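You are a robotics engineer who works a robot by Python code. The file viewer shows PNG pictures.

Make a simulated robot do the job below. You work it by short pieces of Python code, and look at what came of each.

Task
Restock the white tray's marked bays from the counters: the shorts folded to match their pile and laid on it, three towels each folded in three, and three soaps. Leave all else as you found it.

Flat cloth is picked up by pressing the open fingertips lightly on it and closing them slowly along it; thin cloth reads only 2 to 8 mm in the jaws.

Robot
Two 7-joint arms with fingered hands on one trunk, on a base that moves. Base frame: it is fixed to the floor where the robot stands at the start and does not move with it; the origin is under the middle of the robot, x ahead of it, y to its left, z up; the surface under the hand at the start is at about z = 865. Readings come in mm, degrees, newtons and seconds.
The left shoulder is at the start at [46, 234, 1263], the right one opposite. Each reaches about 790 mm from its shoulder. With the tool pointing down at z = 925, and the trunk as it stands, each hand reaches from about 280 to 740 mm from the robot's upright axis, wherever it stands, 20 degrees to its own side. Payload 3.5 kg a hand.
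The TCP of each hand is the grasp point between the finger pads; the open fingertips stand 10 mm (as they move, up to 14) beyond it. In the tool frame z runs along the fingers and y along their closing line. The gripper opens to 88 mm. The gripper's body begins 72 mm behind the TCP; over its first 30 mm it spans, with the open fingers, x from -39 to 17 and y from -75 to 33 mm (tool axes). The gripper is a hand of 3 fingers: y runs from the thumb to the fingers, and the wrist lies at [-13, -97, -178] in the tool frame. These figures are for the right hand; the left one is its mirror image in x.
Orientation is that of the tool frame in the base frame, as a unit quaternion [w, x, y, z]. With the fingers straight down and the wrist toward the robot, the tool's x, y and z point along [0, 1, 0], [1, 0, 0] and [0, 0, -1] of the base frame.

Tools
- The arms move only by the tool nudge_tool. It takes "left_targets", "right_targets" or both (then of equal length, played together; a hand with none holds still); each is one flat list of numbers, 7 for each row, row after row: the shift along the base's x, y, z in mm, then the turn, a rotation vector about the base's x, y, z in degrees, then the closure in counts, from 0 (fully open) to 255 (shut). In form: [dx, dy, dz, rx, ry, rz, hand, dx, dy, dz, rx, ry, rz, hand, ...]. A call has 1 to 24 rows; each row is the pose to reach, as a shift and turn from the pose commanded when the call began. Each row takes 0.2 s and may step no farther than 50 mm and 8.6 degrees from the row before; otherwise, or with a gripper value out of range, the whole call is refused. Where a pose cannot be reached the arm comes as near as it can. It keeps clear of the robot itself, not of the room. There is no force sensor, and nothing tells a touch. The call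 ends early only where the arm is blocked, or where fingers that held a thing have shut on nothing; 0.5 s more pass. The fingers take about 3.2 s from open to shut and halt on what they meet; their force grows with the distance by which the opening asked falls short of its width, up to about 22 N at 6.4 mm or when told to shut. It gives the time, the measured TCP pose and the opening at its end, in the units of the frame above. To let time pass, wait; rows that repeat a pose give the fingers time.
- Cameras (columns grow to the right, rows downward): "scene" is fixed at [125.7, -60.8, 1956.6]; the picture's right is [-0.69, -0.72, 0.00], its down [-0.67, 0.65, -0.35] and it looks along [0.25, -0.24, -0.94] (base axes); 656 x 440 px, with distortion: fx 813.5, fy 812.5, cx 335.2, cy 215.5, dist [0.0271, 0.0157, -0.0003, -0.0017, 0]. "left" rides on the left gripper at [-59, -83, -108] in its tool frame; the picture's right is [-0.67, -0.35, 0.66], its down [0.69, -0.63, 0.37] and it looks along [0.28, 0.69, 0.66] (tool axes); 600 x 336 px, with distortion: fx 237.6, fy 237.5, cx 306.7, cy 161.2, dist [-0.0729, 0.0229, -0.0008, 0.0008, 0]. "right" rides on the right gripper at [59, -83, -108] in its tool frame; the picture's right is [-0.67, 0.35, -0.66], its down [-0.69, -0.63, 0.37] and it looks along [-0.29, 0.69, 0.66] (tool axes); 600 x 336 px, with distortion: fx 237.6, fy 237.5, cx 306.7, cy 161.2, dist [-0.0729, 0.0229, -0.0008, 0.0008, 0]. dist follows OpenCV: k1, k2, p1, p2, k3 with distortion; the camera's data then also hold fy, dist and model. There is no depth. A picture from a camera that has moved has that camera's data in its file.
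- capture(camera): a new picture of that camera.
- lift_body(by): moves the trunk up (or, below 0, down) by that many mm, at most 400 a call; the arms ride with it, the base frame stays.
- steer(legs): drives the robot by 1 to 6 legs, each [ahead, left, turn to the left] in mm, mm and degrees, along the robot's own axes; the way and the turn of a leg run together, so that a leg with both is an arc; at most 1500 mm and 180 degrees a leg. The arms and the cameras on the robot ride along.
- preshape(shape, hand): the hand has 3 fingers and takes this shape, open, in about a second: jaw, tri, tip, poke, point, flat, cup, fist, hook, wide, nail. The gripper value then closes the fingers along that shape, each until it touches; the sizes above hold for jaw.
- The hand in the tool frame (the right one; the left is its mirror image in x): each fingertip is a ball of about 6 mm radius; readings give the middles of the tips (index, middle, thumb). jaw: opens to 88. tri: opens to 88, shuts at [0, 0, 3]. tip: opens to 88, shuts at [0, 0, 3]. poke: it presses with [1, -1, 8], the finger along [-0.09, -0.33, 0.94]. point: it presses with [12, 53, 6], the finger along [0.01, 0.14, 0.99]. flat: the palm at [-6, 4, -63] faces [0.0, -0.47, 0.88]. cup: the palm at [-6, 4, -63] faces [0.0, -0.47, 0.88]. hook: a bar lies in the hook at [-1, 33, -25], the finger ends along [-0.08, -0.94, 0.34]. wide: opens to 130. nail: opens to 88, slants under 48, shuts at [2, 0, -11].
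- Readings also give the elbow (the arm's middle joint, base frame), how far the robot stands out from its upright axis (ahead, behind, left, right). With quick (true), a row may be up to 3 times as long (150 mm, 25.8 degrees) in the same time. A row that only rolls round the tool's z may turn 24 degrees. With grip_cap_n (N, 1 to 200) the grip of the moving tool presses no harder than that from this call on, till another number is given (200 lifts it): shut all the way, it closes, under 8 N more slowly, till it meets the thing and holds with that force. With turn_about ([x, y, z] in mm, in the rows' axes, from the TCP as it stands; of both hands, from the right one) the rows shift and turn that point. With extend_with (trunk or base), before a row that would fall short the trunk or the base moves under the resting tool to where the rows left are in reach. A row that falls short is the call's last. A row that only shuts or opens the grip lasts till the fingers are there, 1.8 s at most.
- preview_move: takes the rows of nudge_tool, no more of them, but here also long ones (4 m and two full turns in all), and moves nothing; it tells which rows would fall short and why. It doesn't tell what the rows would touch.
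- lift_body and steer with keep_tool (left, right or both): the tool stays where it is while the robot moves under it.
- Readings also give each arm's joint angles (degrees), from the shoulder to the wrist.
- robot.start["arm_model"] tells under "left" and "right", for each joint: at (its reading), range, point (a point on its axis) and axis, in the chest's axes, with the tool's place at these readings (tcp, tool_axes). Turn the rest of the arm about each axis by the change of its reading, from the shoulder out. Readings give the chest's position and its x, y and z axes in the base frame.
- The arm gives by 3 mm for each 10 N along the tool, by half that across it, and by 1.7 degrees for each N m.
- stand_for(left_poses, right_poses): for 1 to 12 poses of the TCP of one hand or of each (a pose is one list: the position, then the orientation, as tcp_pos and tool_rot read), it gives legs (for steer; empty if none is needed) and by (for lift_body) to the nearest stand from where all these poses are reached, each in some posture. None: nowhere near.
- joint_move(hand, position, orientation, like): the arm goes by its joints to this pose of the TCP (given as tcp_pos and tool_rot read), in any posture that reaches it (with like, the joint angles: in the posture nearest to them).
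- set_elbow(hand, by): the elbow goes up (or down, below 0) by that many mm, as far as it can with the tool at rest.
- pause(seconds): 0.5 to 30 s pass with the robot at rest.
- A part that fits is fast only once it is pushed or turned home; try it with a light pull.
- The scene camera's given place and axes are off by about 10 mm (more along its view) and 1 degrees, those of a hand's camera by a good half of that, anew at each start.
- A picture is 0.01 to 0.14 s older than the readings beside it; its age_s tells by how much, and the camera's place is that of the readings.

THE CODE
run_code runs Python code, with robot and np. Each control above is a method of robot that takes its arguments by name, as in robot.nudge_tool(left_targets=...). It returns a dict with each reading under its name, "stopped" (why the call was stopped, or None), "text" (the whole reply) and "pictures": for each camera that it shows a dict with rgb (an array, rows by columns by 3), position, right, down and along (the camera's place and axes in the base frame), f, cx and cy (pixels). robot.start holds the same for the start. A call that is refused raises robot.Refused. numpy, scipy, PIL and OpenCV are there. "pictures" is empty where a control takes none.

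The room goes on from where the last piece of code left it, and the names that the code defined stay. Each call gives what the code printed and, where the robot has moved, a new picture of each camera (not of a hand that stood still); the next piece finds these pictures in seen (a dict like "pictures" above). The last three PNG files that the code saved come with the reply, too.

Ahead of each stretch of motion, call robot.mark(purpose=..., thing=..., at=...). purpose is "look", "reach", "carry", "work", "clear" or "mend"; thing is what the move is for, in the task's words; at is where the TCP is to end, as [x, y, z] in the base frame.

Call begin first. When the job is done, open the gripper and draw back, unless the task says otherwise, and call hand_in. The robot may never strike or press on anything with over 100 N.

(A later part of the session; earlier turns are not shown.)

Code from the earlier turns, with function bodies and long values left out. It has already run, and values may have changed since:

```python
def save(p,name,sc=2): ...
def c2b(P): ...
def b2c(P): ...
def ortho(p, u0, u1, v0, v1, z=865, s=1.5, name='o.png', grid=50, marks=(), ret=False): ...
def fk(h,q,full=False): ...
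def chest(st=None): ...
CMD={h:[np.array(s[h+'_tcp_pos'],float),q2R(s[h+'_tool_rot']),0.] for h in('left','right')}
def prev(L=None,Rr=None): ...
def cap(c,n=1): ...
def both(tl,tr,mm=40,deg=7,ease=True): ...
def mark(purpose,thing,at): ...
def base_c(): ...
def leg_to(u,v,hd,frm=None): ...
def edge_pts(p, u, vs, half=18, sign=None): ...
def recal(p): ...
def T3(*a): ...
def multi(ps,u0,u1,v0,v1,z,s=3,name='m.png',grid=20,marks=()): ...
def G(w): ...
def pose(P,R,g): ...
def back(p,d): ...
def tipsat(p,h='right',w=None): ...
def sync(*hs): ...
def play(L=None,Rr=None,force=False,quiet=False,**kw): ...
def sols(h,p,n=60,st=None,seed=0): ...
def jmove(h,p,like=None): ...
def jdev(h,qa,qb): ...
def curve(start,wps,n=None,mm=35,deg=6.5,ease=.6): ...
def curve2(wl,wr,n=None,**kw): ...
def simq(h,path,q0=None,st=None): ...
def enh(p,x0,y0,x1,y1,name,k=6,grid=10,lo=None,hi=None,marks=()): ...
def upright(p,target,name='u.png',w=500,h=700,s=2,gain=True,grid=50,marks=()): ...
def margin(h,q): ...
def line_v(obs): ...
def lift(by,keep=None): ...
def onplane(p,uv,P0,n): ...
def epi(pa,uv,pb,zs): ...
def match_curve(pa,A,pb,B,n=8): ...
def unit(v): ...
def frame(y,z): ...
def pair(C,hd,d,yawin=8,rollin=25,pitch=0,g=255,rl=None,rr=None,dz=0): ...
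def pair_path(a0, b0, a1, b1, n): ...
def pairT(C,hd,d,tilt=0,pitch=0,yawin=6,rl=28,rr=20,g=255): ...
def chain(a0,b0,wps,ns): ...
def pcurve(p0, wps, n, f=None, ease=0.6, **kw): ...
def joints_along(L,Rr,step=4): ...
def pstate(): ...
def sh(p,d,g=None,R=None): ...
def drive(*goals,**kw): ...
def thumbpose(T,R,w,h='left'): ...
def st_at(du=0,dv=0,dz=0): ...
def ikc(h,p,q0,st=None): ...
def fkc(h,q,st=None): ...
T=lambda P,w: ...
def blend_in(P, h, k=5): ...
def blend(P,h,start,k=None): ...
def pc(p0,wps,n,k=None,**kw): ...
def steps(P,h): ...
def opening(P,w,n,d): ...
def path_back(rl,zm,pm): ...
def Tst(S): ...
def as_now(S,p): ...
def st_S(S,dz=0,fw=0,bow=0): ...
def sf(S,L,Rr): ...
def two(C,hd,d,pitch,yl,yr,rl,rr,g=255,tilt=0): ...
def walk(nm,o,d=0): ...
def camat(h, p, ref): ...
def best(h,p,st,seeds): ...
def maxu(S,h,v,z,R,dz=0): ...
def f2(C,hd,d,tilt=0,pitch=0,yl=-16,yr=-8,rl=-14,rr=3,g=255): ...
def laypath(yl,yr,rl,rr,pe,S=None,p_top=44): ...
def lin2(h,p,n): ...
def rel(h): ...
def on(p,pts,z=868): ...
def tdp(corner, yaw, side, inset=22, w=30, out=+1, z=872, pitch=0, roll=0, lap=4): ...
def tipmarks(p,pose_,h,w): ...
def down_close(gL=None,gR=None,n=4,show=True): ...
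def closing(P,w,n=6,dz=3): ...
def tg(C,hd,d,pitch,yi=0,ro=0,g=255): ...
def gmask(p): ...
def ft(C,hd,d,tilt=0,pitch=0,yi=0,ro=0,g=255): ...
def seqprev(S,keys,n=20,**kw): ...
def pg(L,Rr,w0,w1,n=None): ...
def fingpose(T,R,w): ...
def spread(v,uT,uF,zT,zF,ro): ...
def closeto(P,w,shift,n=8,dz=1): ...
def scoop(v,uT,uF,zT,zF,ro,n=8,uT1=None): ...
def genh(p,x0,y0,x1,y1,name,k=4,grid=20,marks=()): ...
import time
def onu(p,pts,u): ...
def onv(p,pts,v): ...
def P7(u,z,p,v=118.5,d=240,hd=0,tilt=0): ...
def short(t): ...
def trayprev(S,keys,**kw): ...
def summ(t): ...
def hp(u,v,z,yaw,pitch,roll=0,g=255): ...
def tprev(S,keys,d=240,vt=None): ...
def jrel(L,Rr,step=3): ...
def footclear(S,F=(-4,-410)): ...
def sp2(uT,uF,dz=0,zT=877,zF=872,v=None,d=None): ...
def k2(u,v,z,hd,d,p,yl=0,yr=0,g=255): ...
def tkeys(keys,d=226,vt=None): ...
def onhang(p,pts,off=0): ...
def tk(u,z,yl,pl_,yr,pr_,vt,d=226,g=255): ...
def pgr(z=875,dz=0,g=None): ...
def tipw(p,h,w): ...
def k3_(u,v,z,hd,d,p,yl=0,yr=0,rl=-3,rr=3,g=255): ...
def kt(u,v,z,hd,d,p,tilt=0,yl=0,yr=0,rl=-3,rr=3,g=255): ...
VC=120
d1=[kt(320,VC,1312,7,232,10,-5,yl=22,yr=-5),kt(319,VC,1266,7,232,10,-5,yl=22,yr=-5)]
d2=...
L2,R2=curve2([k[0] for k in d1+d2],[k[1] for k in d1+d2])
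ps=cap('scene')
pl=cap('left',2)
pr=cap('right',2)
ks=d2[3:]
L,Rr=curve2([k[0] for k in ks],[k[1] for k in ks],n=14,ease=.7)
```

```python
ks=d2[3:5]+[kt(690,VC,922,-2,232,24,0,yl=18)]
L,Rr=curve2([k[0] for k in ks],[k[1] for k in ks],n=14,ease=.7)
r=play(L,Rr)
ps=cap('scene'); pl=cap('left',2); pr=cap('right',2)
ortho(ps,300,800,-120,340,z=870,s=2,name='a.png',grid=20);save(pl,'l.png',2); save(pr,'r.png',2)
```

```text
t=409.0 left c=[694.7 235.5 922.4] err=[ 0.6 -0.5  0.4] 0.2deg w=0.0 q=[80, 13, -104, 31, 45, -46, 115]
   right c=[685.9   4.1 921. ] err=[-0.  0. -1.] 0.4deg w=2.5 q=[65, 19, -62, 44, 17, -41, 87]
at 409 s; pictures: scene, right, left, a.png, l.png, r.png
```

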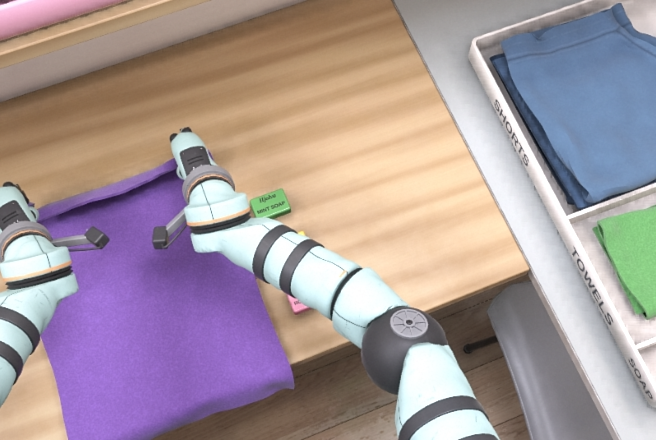

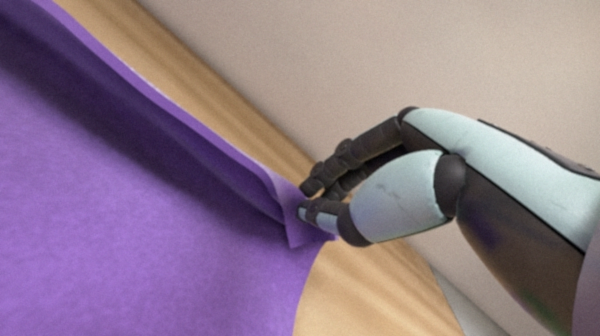

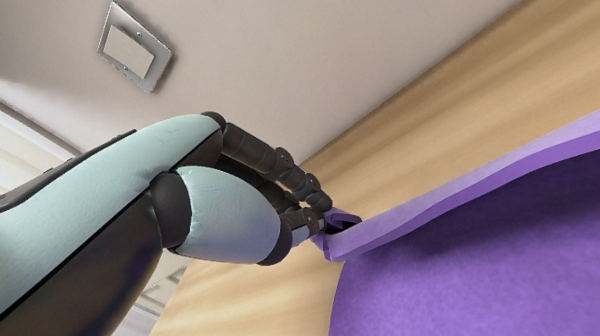

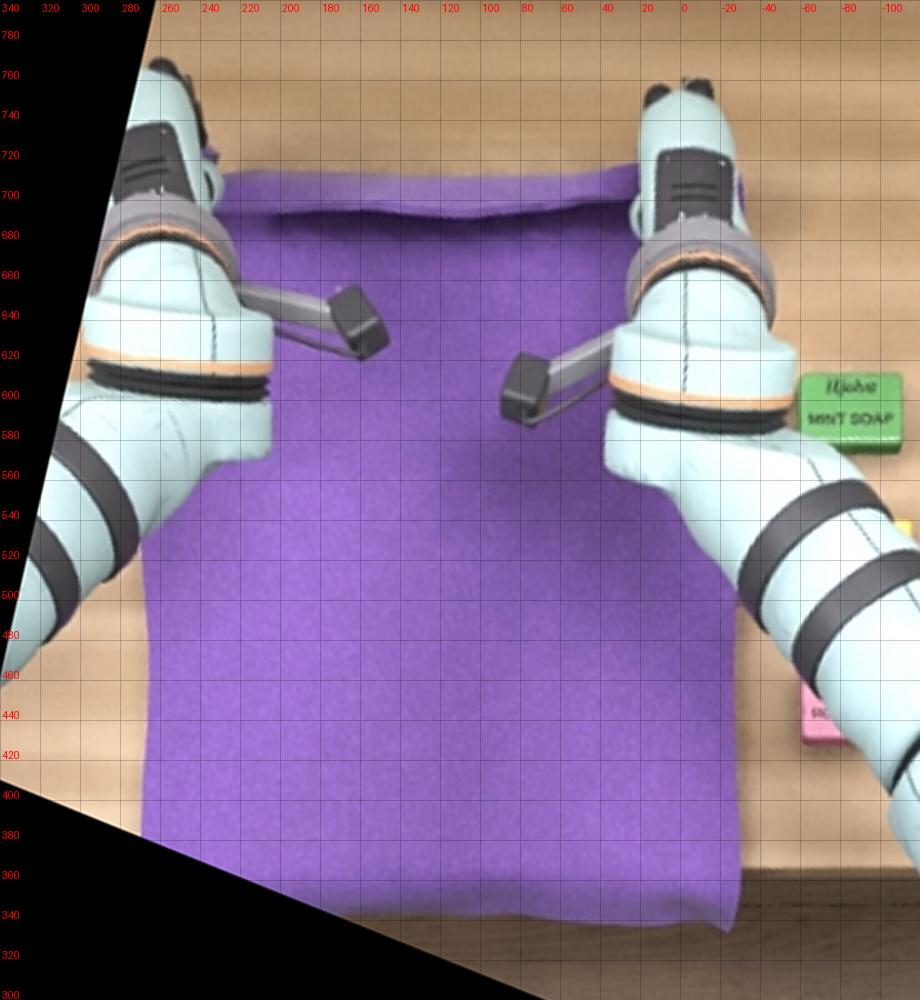

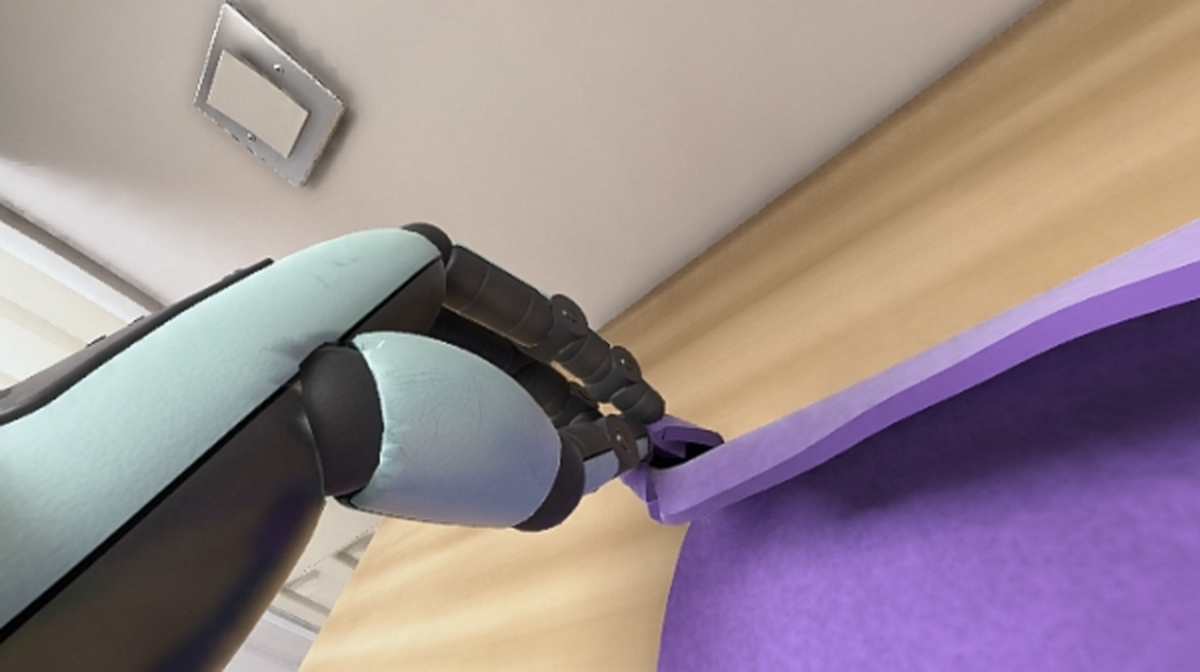

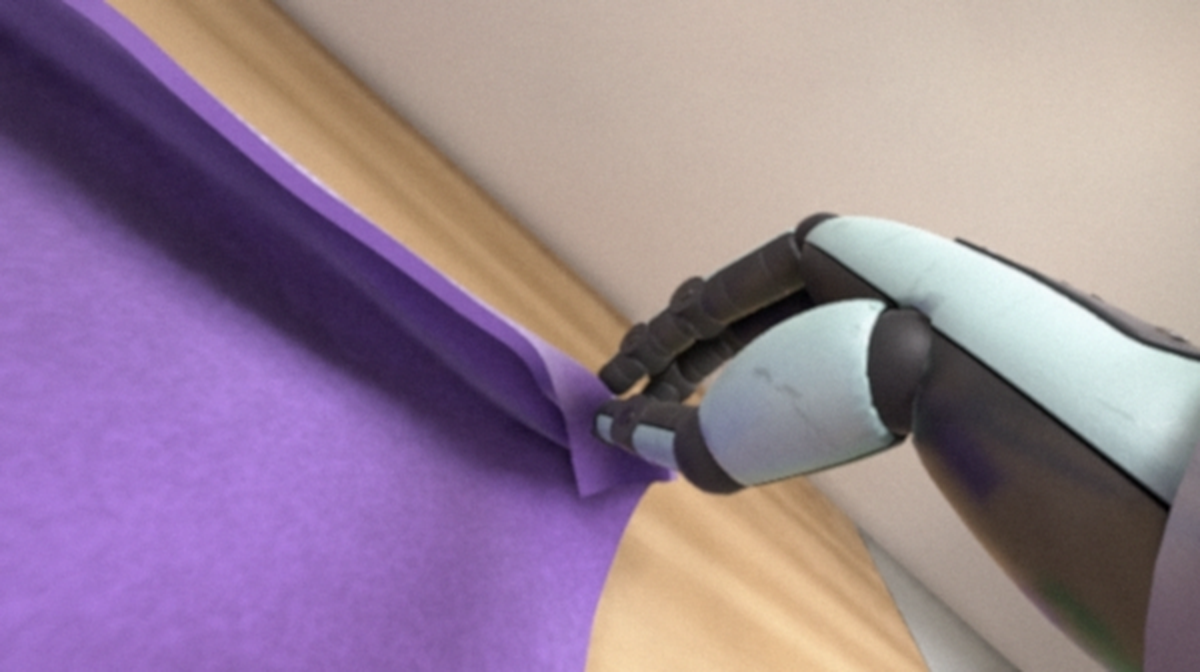

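```python
b=base_c()
r=drive((b[0]+72,b[1],b[2]))
C=pstate()[0];print(C)
k1=kt(C[0]+3,C[1],900,-1,232,18,0,yl=16)
L,Rr=curve2([k1[0]],[k1[1]],n=4,ease=.8)
print(prev(L,Rr))
ps=cap('scene'); pl=cap('left',2); pr=cap('right',2)
ortho(ps,300,840,-120,340,z=870,s=2,name='a.png',grid=20);save(pl,'l.png',2); save(pr,'r.png',2)
```

```text
drive [[72.0, 0.0, 0.0]] -> [ 31.6 111.6  -0.1] None
t=411.2 left c=[765.9 235.1 921.5] err=[0. 0. 0.] 0.0deg w=0.0 q=[80, 13, -104, 30, 45, -46, 115]
   right c=[757.6   4.  920.7] err=[0. 0. 0.] 0.0deg w=2.5 q=[65, 19, -62, 43, 17, -41, 86]
[761.8 119.6 921.1]
left hand would fall short: row 3, 4 (row 3: the arm is stretched; short by 4.0 mm and 1.0 degrees; the last pose is in reach with the trunk moved by -100.0 mm; with extend_with the robot looks for a place from which the rows are in reach)
at 411 s; pictures: scene, right, left, a.png, l.png, r.png
```

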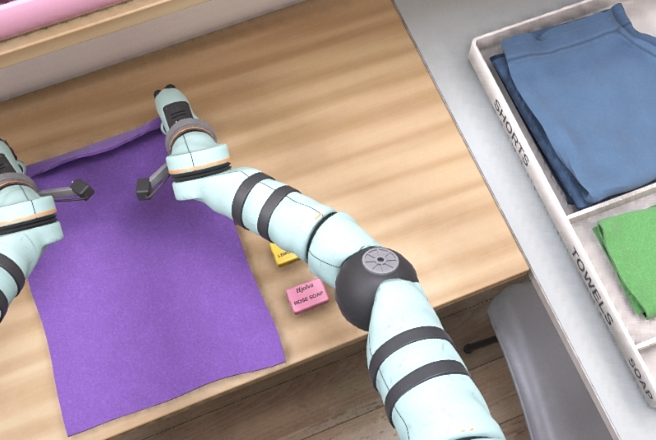

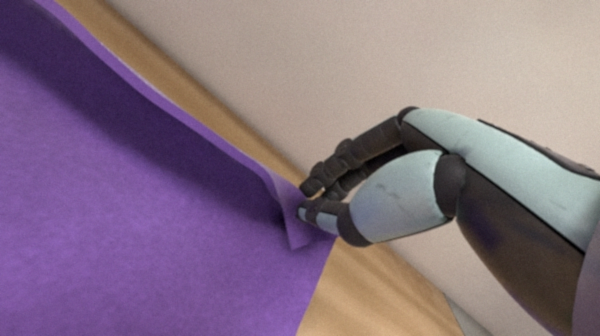

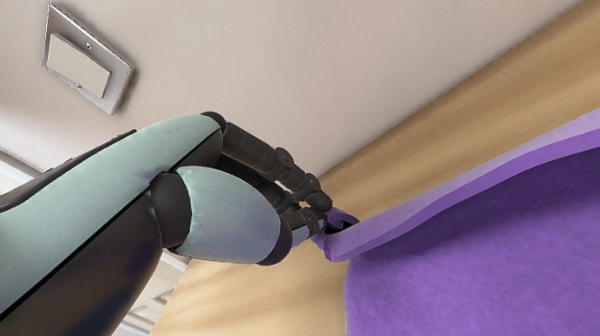

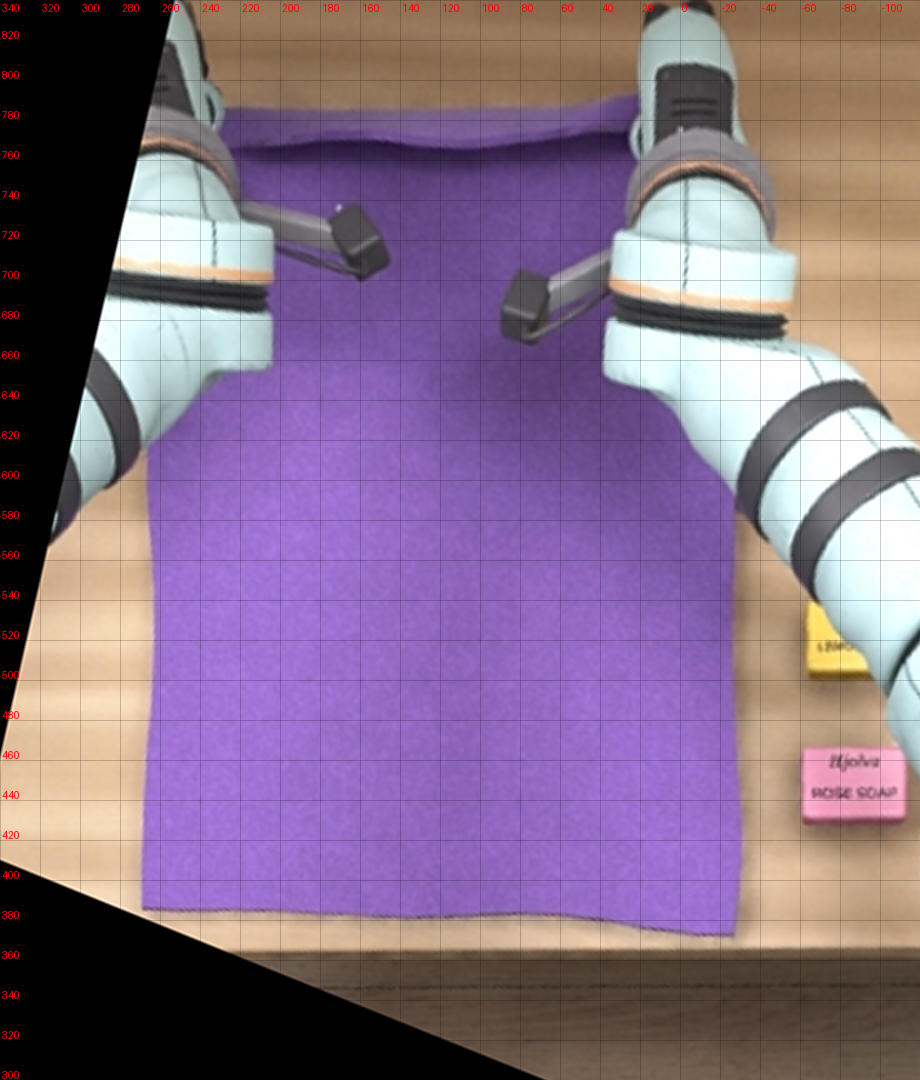

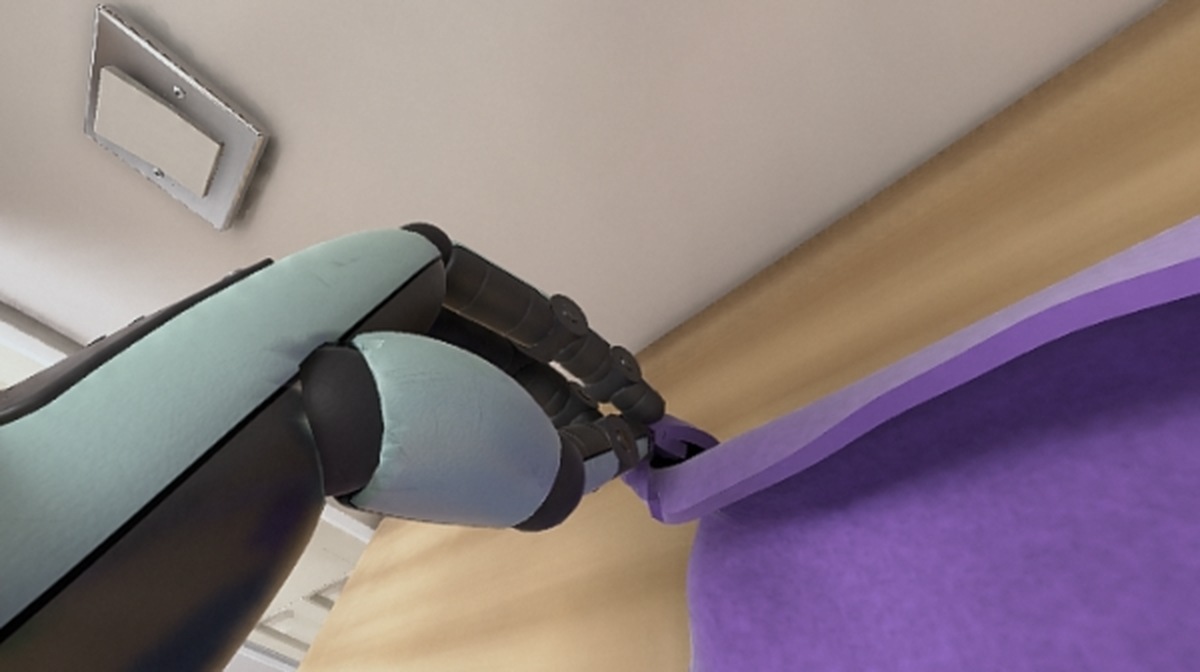

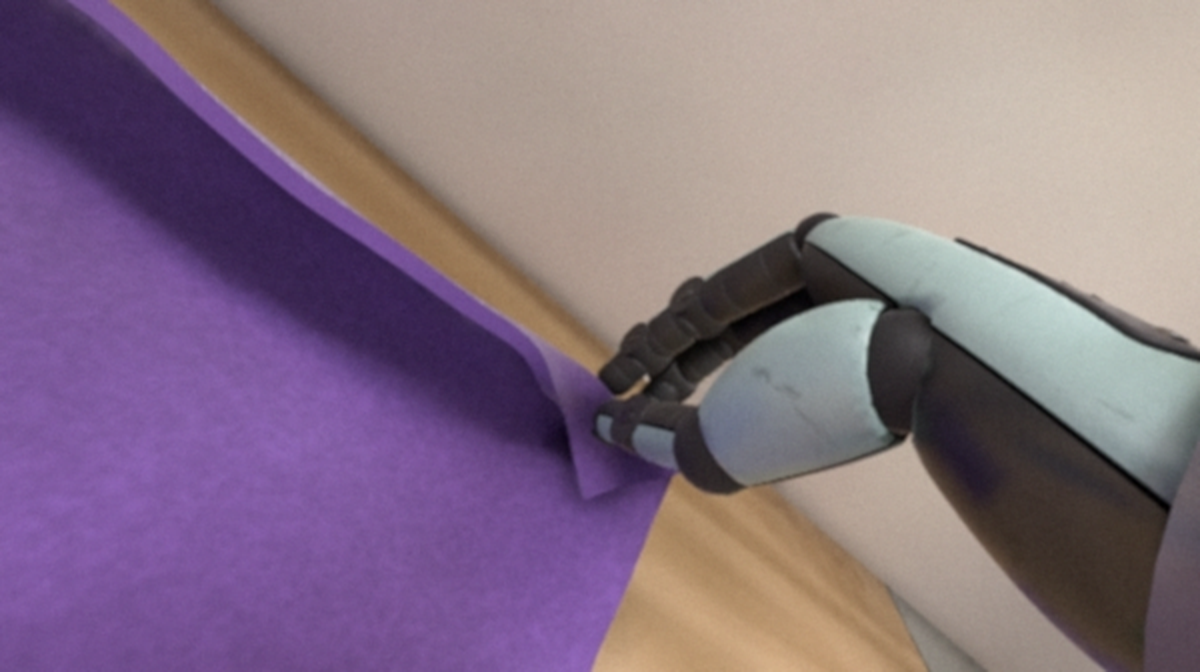

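```python
WP=30
hl=hp(684,229,912,0,0,-3,G(WP));hr=hp(675,12,912,0,0,3,G(WP))
L0=opening(CMD['left'],WP,5,[0,0,3]);R0=opening(CMD['right'],WP,5,[0,0,3])
L1=curve(L0[-1],[sh(L0[-1],[-14,0,16],g=G(WP)),hl],n=9,ease=.6);R1=curve(R0[-1],[sh(R0[-1],[-14,0,16],g=G(WP)),hr],n=9,ease=.6)
mark('reach','purple towel',(hl[0]+hr[0])/2)
r=play(L0+L1,R0+R1)
ps=cap('scene'); pl=cap('left',2); pr=cap('right',2)
ortho(ps,300,860,-120,340,z=869,s=2,name='a.png',grid=20);save(pl,'l.png',2); save(pr,'r.png',2)
```

```text
t=417.0 left c=[683.8 228.9 912.3] err=[-0.2 -0.1  0.3] 0.1deg w=27.5 q=[84, 30, -103, 58, 76, -42, 81]
   right c=[674.5  10.8 913.2] err=[-0.5 -1.2  1.2] 0.4deg w=29.5 q=[63, 26, -57, 61, 56, -67, 71]
at 417 s; pictures: scene, right, left, a.png, l.png, r.png
```

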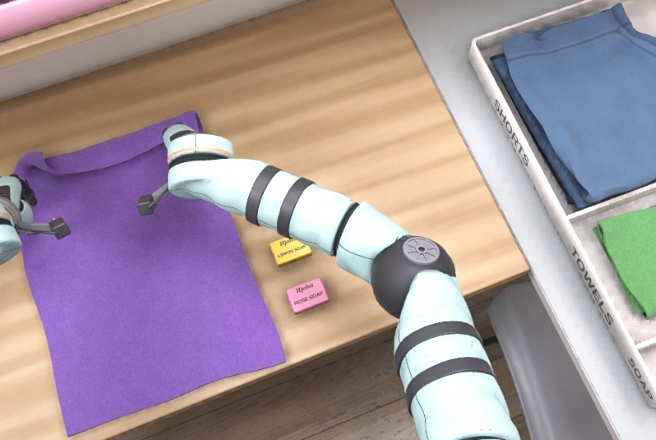

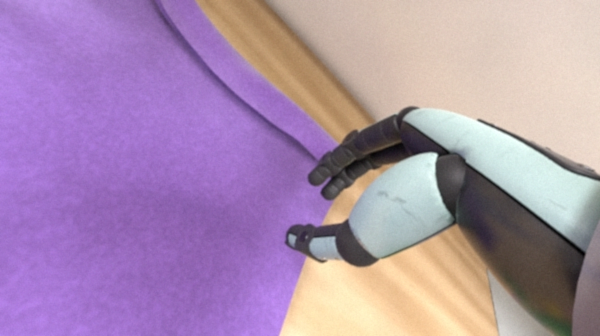

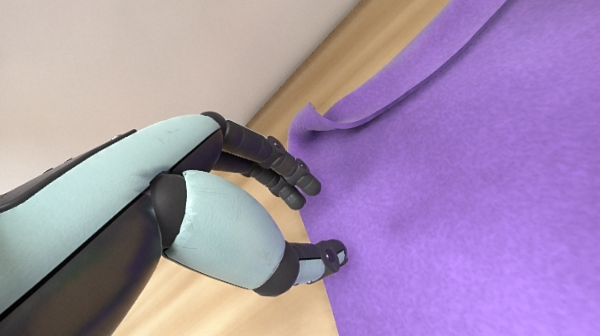

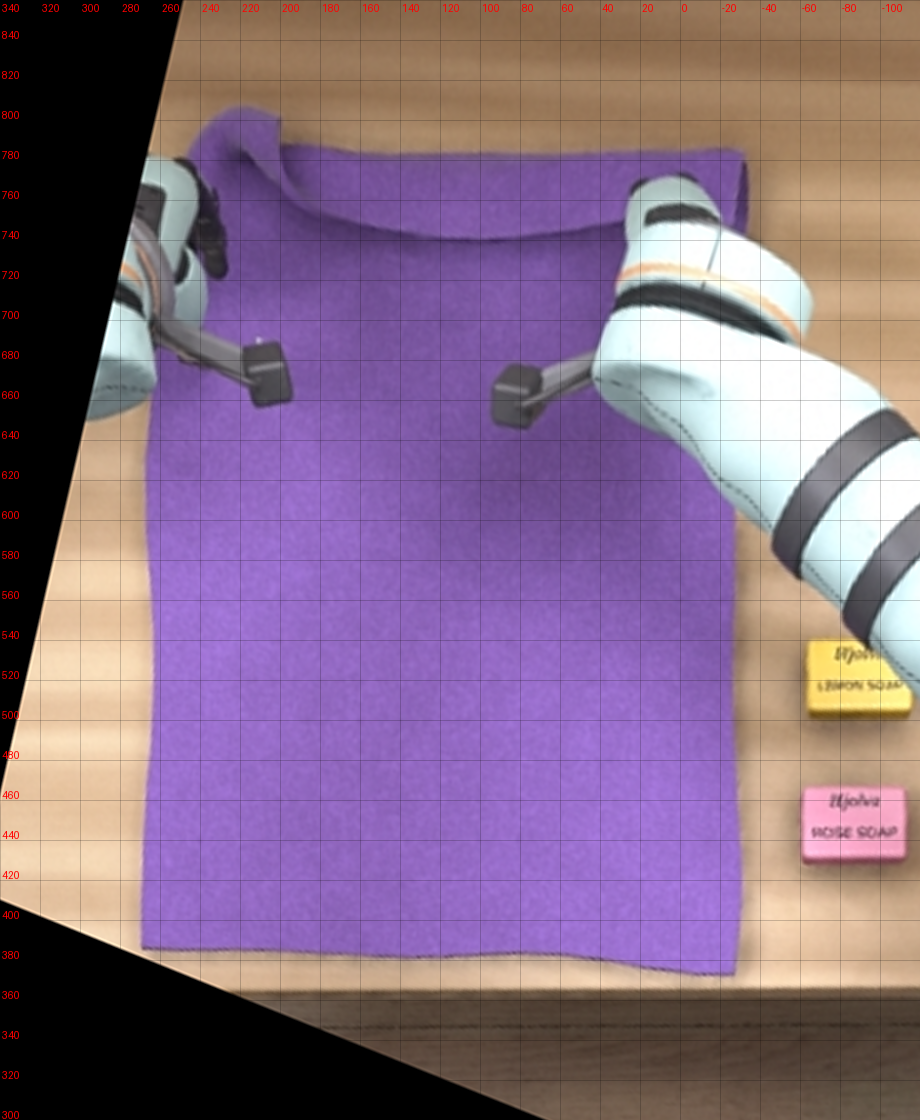

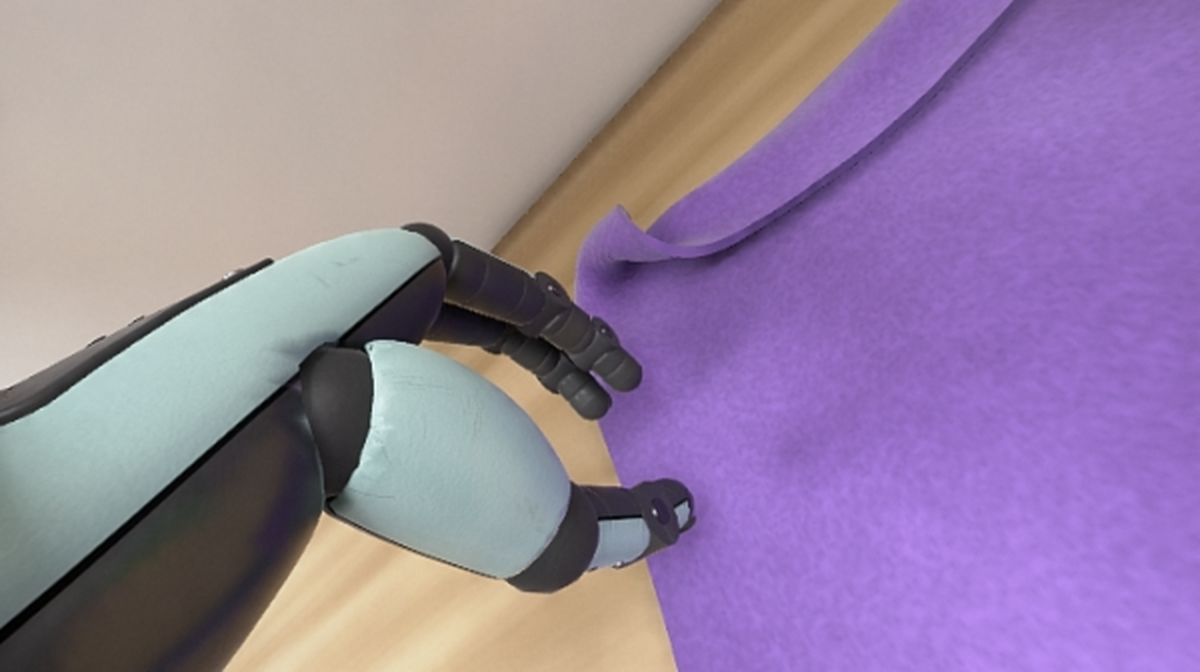

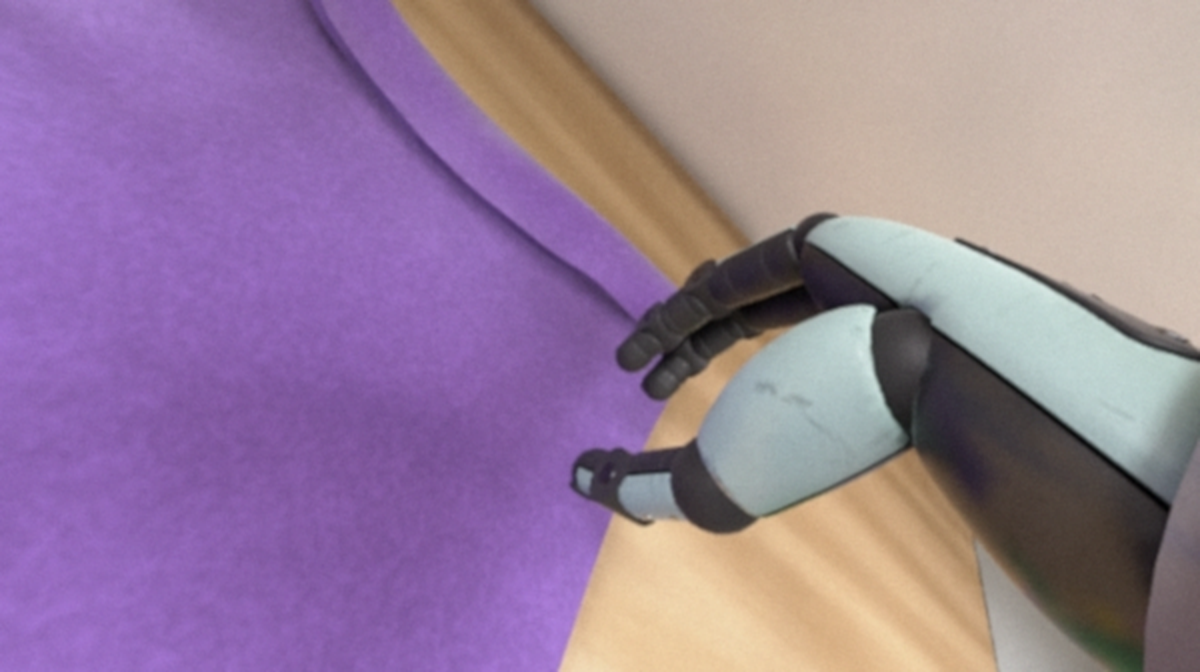

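```python
gl=hp(685,227,875,0,0,-3,G(WP));gr=hp(679,9,875,0,0,3,G(WP))
L,Rr=curve2([gl],[gr],n=5,ease=.8)
L+=closing(gl,WP,n=7,dz=2);Rr+=closing(gr,WP,n=7,dz=2)
mark('reach','purple towel',(gl[0]+gr[0])/2)
r=play(L,Rr)
ps=cap('scene'); pl=cap('left',2); pr=cap('right',2)
ortho(ps,300,860,-120,340,z=869,s=2,name='a.png',grid=20);save(pl,'l.png',2); save(pr,'r.png',2)
```

```text
t=420.5 left c=[685.4 227.1 877.7] err=[0.4 0.1 0.7] 0.2deg w=5.8 q=[80, 26, -102, 51, 75, -39, 78]
   right c=[678.7   8.3 879. ] err=[-0.3 -0.7  2. ] 0.3deg w=5.2 q=[62, 23, -58, 54, 53, -60, 67]
at 421 s; pictures: scene, right, left, a.png, l.png, r.png
```

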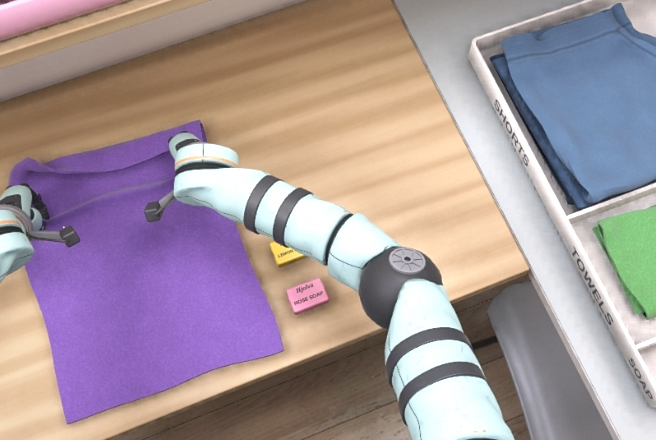

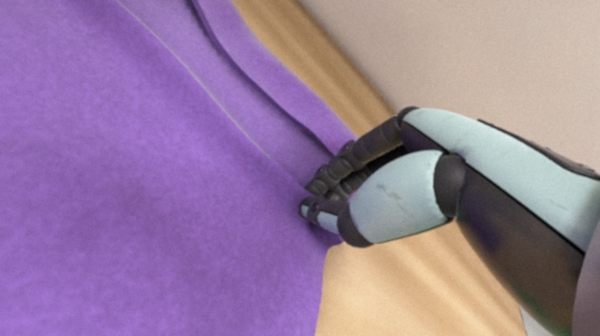

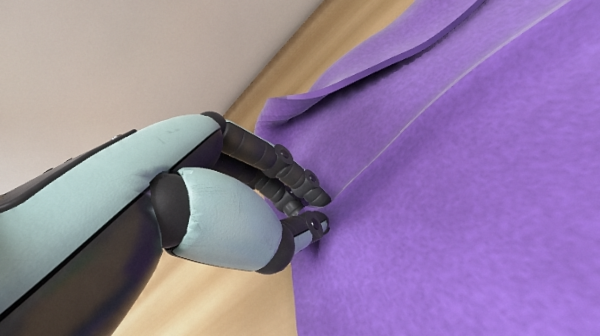

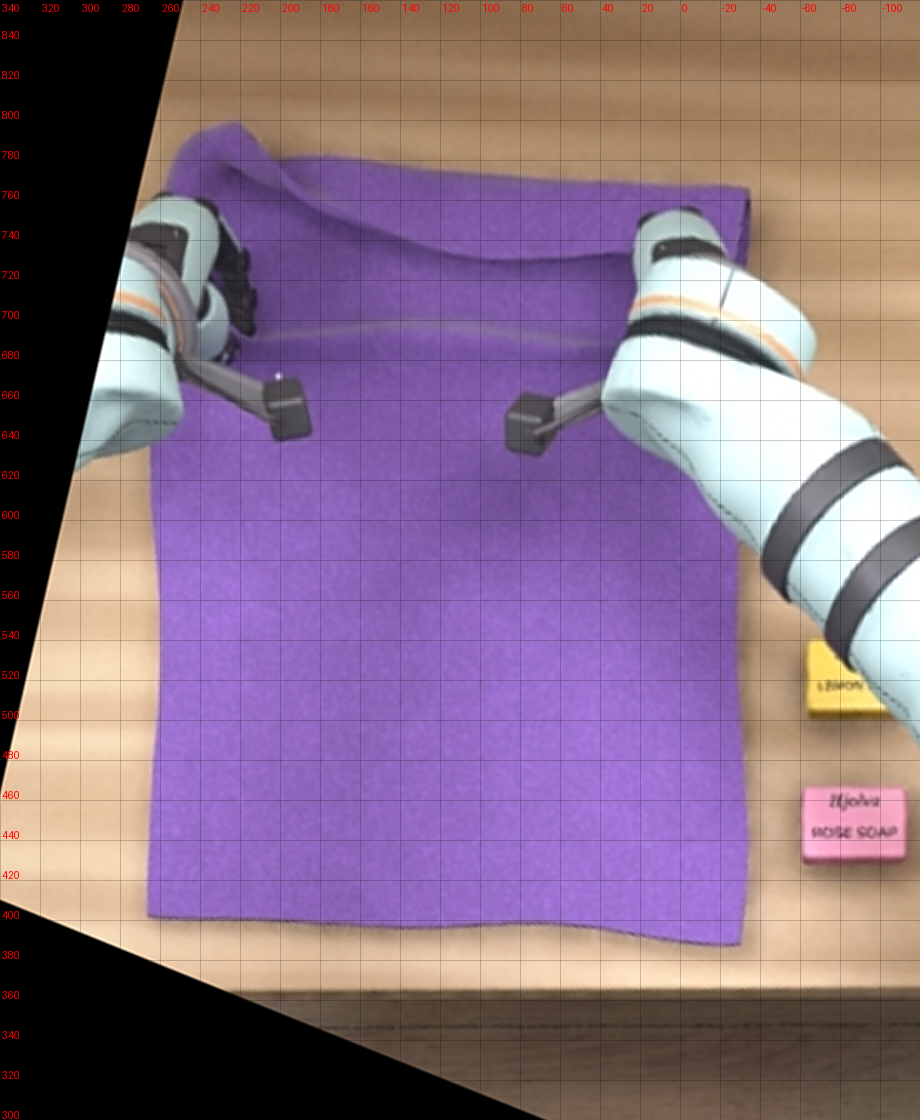

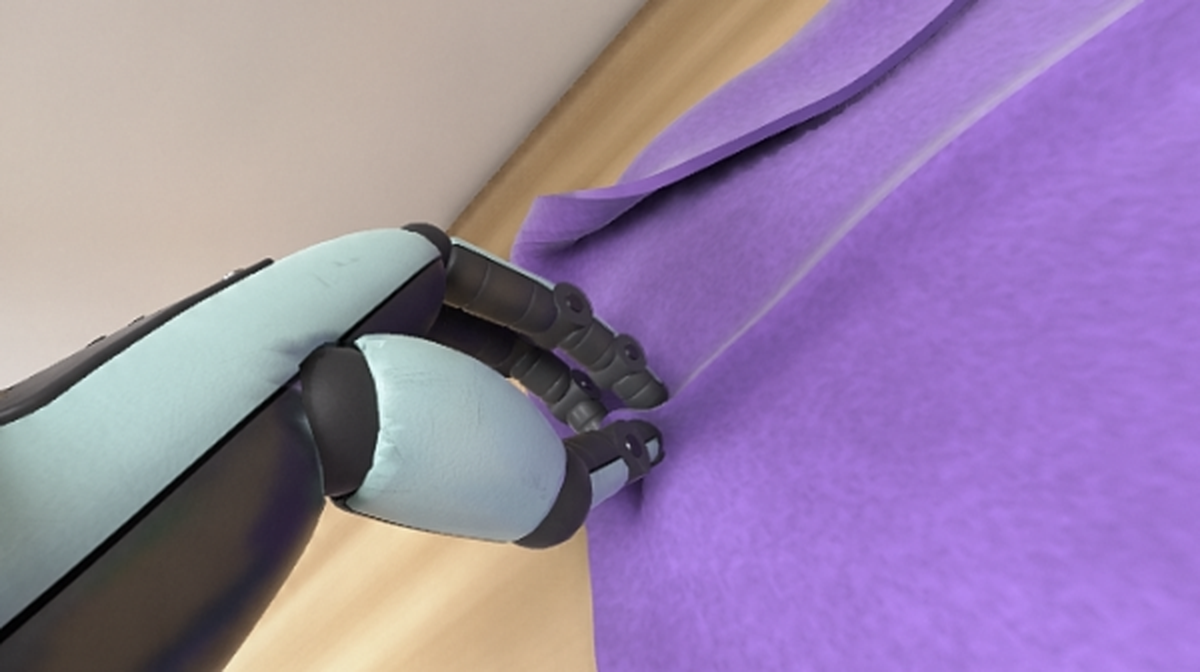

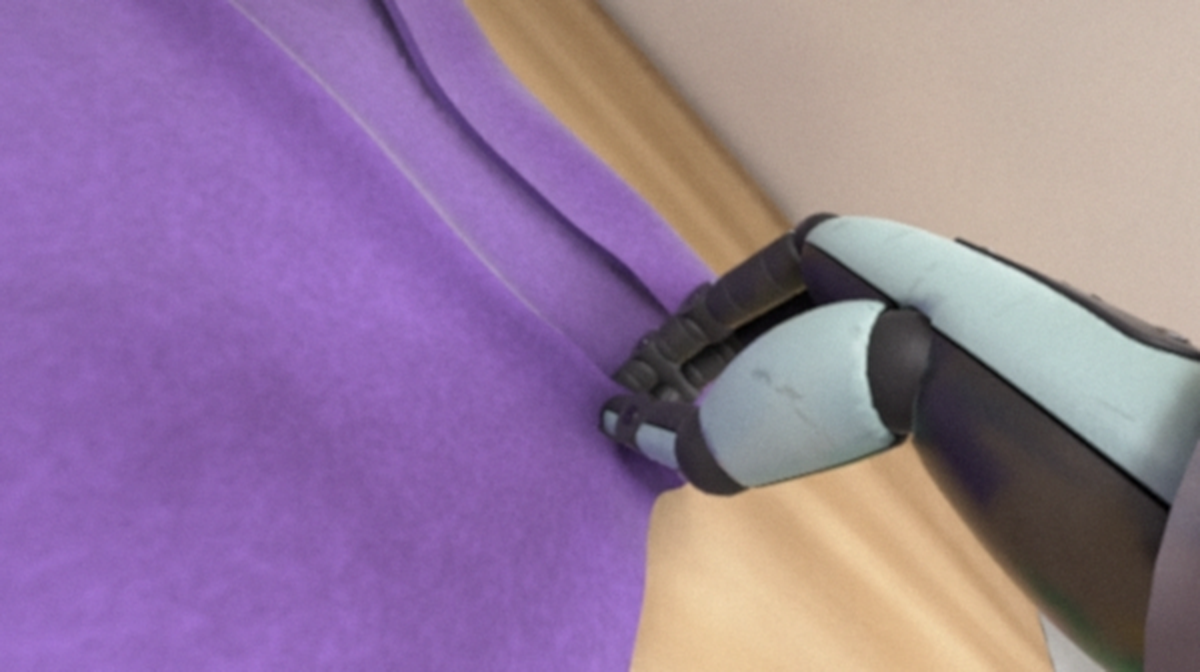

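```python
ks=[k2(678,118,930,-1,219,3),k2(640,118,1040,-1,221,14),k2(560,112,1165,2,222,28,-3,0),k2(522,75,1216,8,222,35,-8,-2),k2(515,0,1232,18,222,38,-14,-5)]
L,Rr=curve2([k[0] for k in ks],[k[1] for k in ks],n=24,ease=.7)
print(len(L),summ(prev(L,Rr)))
mark('carry','purple towel',c2b([515,0,1232]))
r=play(L,Rr)
time.sleep(1)
ps=cap('scene'); pl=cap('left'); pr=cap('right')
save(ps,'s.png',2);save(pl,'l.png',2); save(pr,'r.png',2)
```

```text
24 OK
t=427.0 left c=[ 480.3  105.1 1232.9] err=[-0.4 -0.4  0.9] 0.2deg w=3.2 q=[125, 37, -95, 126, 86, -120, 166]
   right c=[ 549.  -107.2 1233.1] err=[-0.3 -1.6  1.1] 0.4deg w=0.8 q=[50, 77, -28, 129, 54, -66, 81]
at 428 s; pictures: scene, right, left, s.png, l.png, r.png
```

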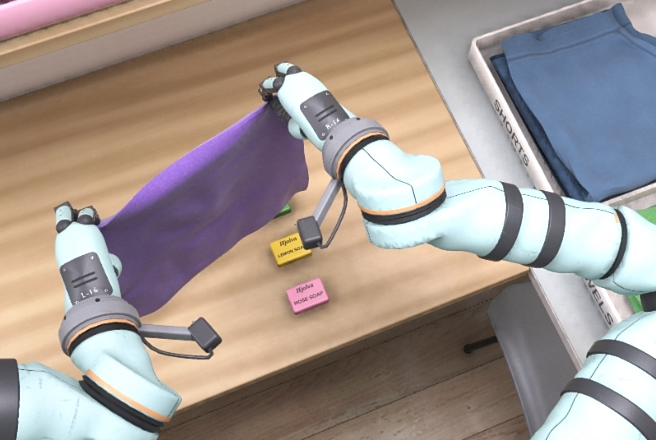

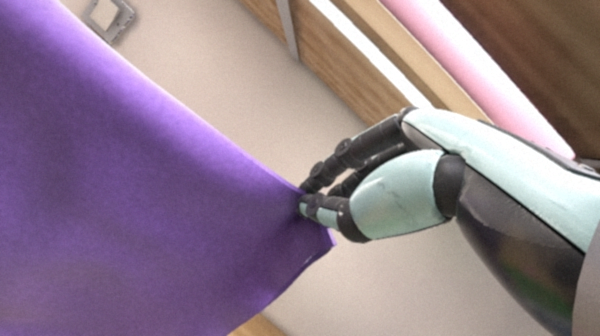

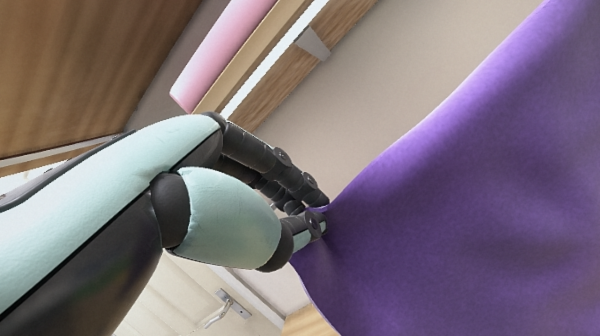

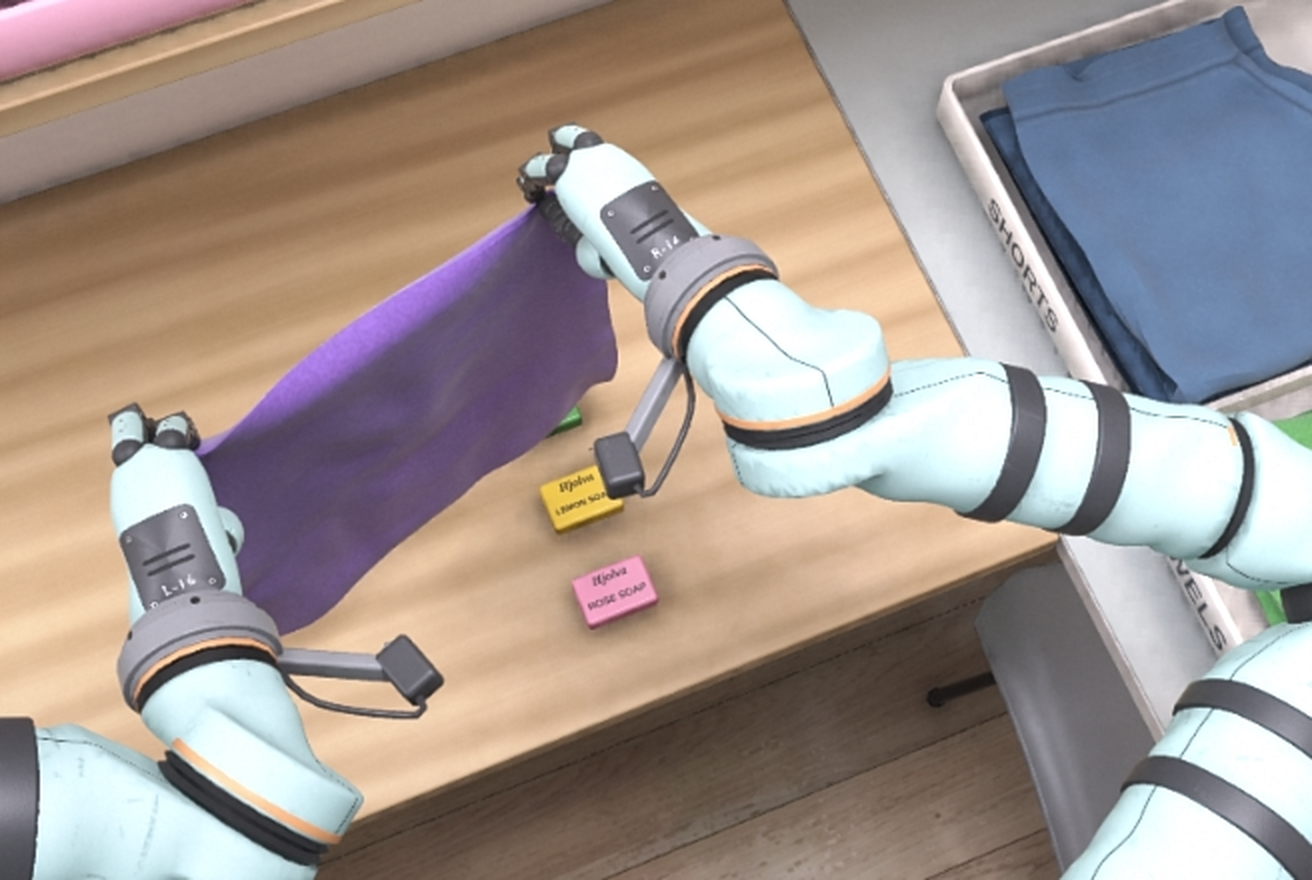

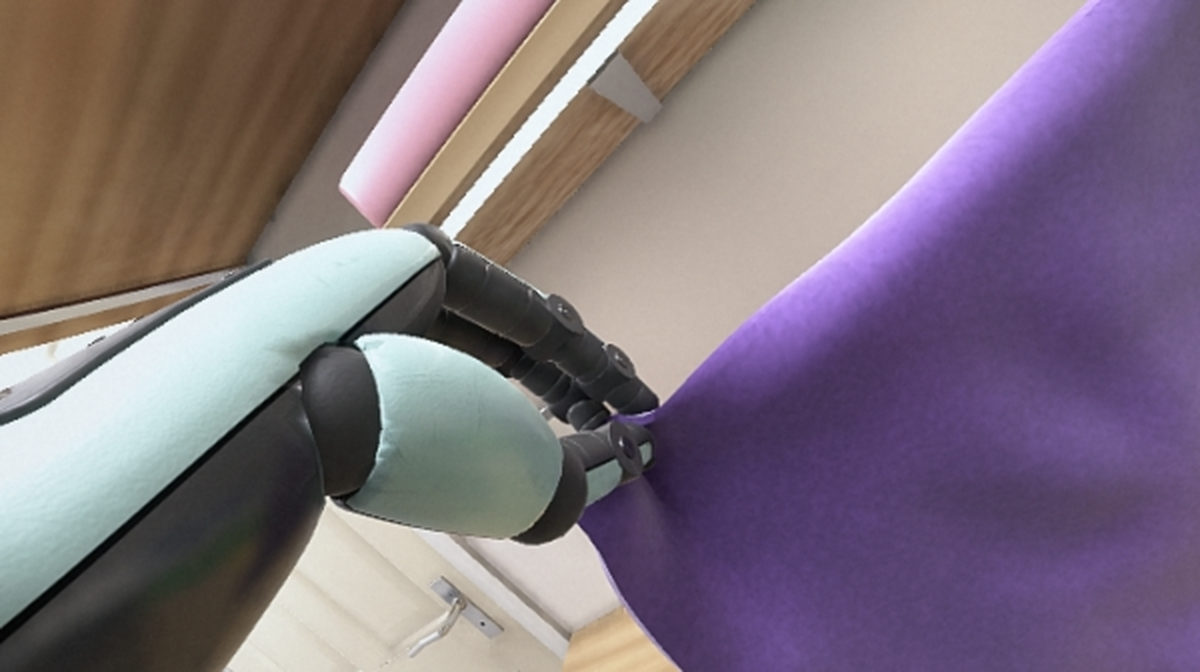

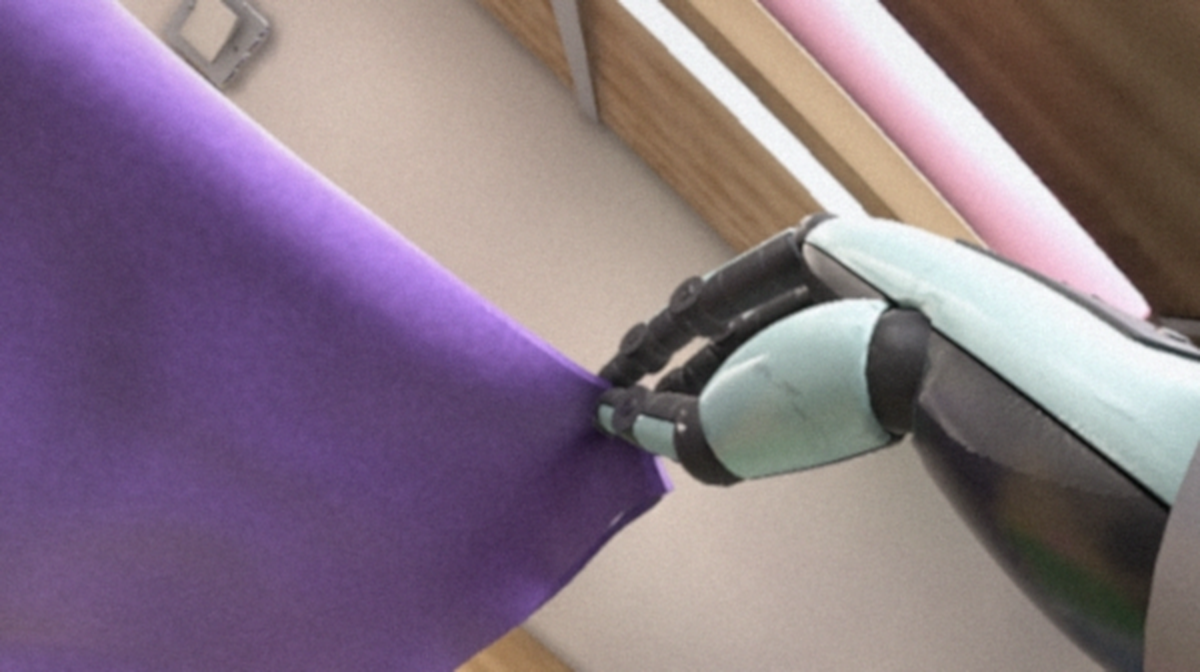

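```python
def jworld(S,L,Rr,step=4):
    cp,cR=chest();Rm,p0,p1=Tst(S)
    for h,pp_ in(('left',L),('right',Rr)):
        if not pp_: continue
        Q=simq(h,pp_)
        for i in [0]+list(range(step-1,len(pp_)-1,step))+[len(pp_)-1]:
            J=fk(h,Q[i][0],True)[2]@cR.T+cp;J=b2c(p1+Rm.apply(J-p0));T=b2c(p1+Rm.apply(pp_[i][0]-p0))
            print(h[0],i,Q[i][0].astype(int),Q[i][1],'tcp',T.round(),'elb',J[3].round(),'wr',J[5].round())
DP=222;VT=-640
TK=[tk(356,1226,-16,36,-12,54,VT,DP),tk(366,1200,-16,28,-10,50,VT,DP),tk(365,1173,-18,20,-11,44,VT,DP),tk(304,1109,-24,4,-15,26,VT,DP),tk(232,1036,-28,-10,-18,10,VT,DP),
    tk(254,1012,-27,-12,-17,5,VT-2,DP),tk(304,963,-21,-10,-14,0,VT-4,DP),tk(346,924,-15,-5,-10,0,VT-6,DP),tk(362,913,-12,-2,-8,2,VT-6,DP)]
S=(56,-124,-39)
L,Rr=curve2([as_now(S,k[0]) for k in TK],[as_now(S,k[1]) for k in TK])
print(len(L),summ(prev(L,Rr)));jworld(S,L,Rr)
```

```text
19 OK
l 0 [ 125   30  -95  118   89 -121  167] 0 tcp [ 391. -435. 1232.] elb [ 428. -140. 1435.] wr [ 242. -320. 1309.]
l 3 [ 127    9  -94   86  100 -124  164] 0 tcp [ 360. -518. 1229.] elb [ 351. -215. 1409.] wr [ 191. -434. 1313.]
l 7 [ 116    8  -88   77  101 -115  152] 0 tcp [ 359. -529. 1159.] elb [ 377. -224. 1359.] wr [ 230. -464. 1302.]
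l 11 [ 105   -3  -83   71  102 -103  142] 0 tcp [ 234. -529. 1046.] elb [ 354. -250. 1287.] wr [ 185. -477. 1237.]
l 15 [ 92  -3 -90  61  90 -93 137] 0 tcp [ 318. -534.  949.] elb [ 372. -239. 1220.] wr [ 258. -489. 1137.]
l 18 [ 88  -6 -95  52  85 -92 141] 0 tcp [ 362. -535.  913.] elb [ 362. -239. 1195.] wr [ 279. -493. 1090.]
r 0 [ 47  78 -28 124  52 -55  74] 0 tcp [ 325. -643. 1232.] elb [-127. -627. 1234.] wr [ 147. -580. 1304.]
r 3 [ 47  79 -34 103  54 -19  47] 0 tcp [ 340. -730. 1230.] elb [-130. -626. 1235.] wr [ 148. -686. 1275.]
r 7 [ 84  82 -93  91  54   5  47] 0 tcp [ 353. -751. 1151.] elb [ -92. -629. 1313.] wr [ 164. -730. 1230.]
r 11 [ 115   81 -146   96   32   10   78] 0 tcp [ 234. -751. 1045.] elb [ -87. -610. 1380.] wr [ 100. -732. 1199.]
r 15 [  99   52 -145   68   18   23   98] 0 tcp [ 316. -756.  951.] elb [  58. -610. 1316.] wr [ 218. -753. 1125.]
r 18 [  88   43 -140   48   17   32   94] 0 tcp [ 362. -757.  913.] elb [  89. -601. 1252.] wr [ 252. -769. 1085.]
at 429 s; pictures: scene
```

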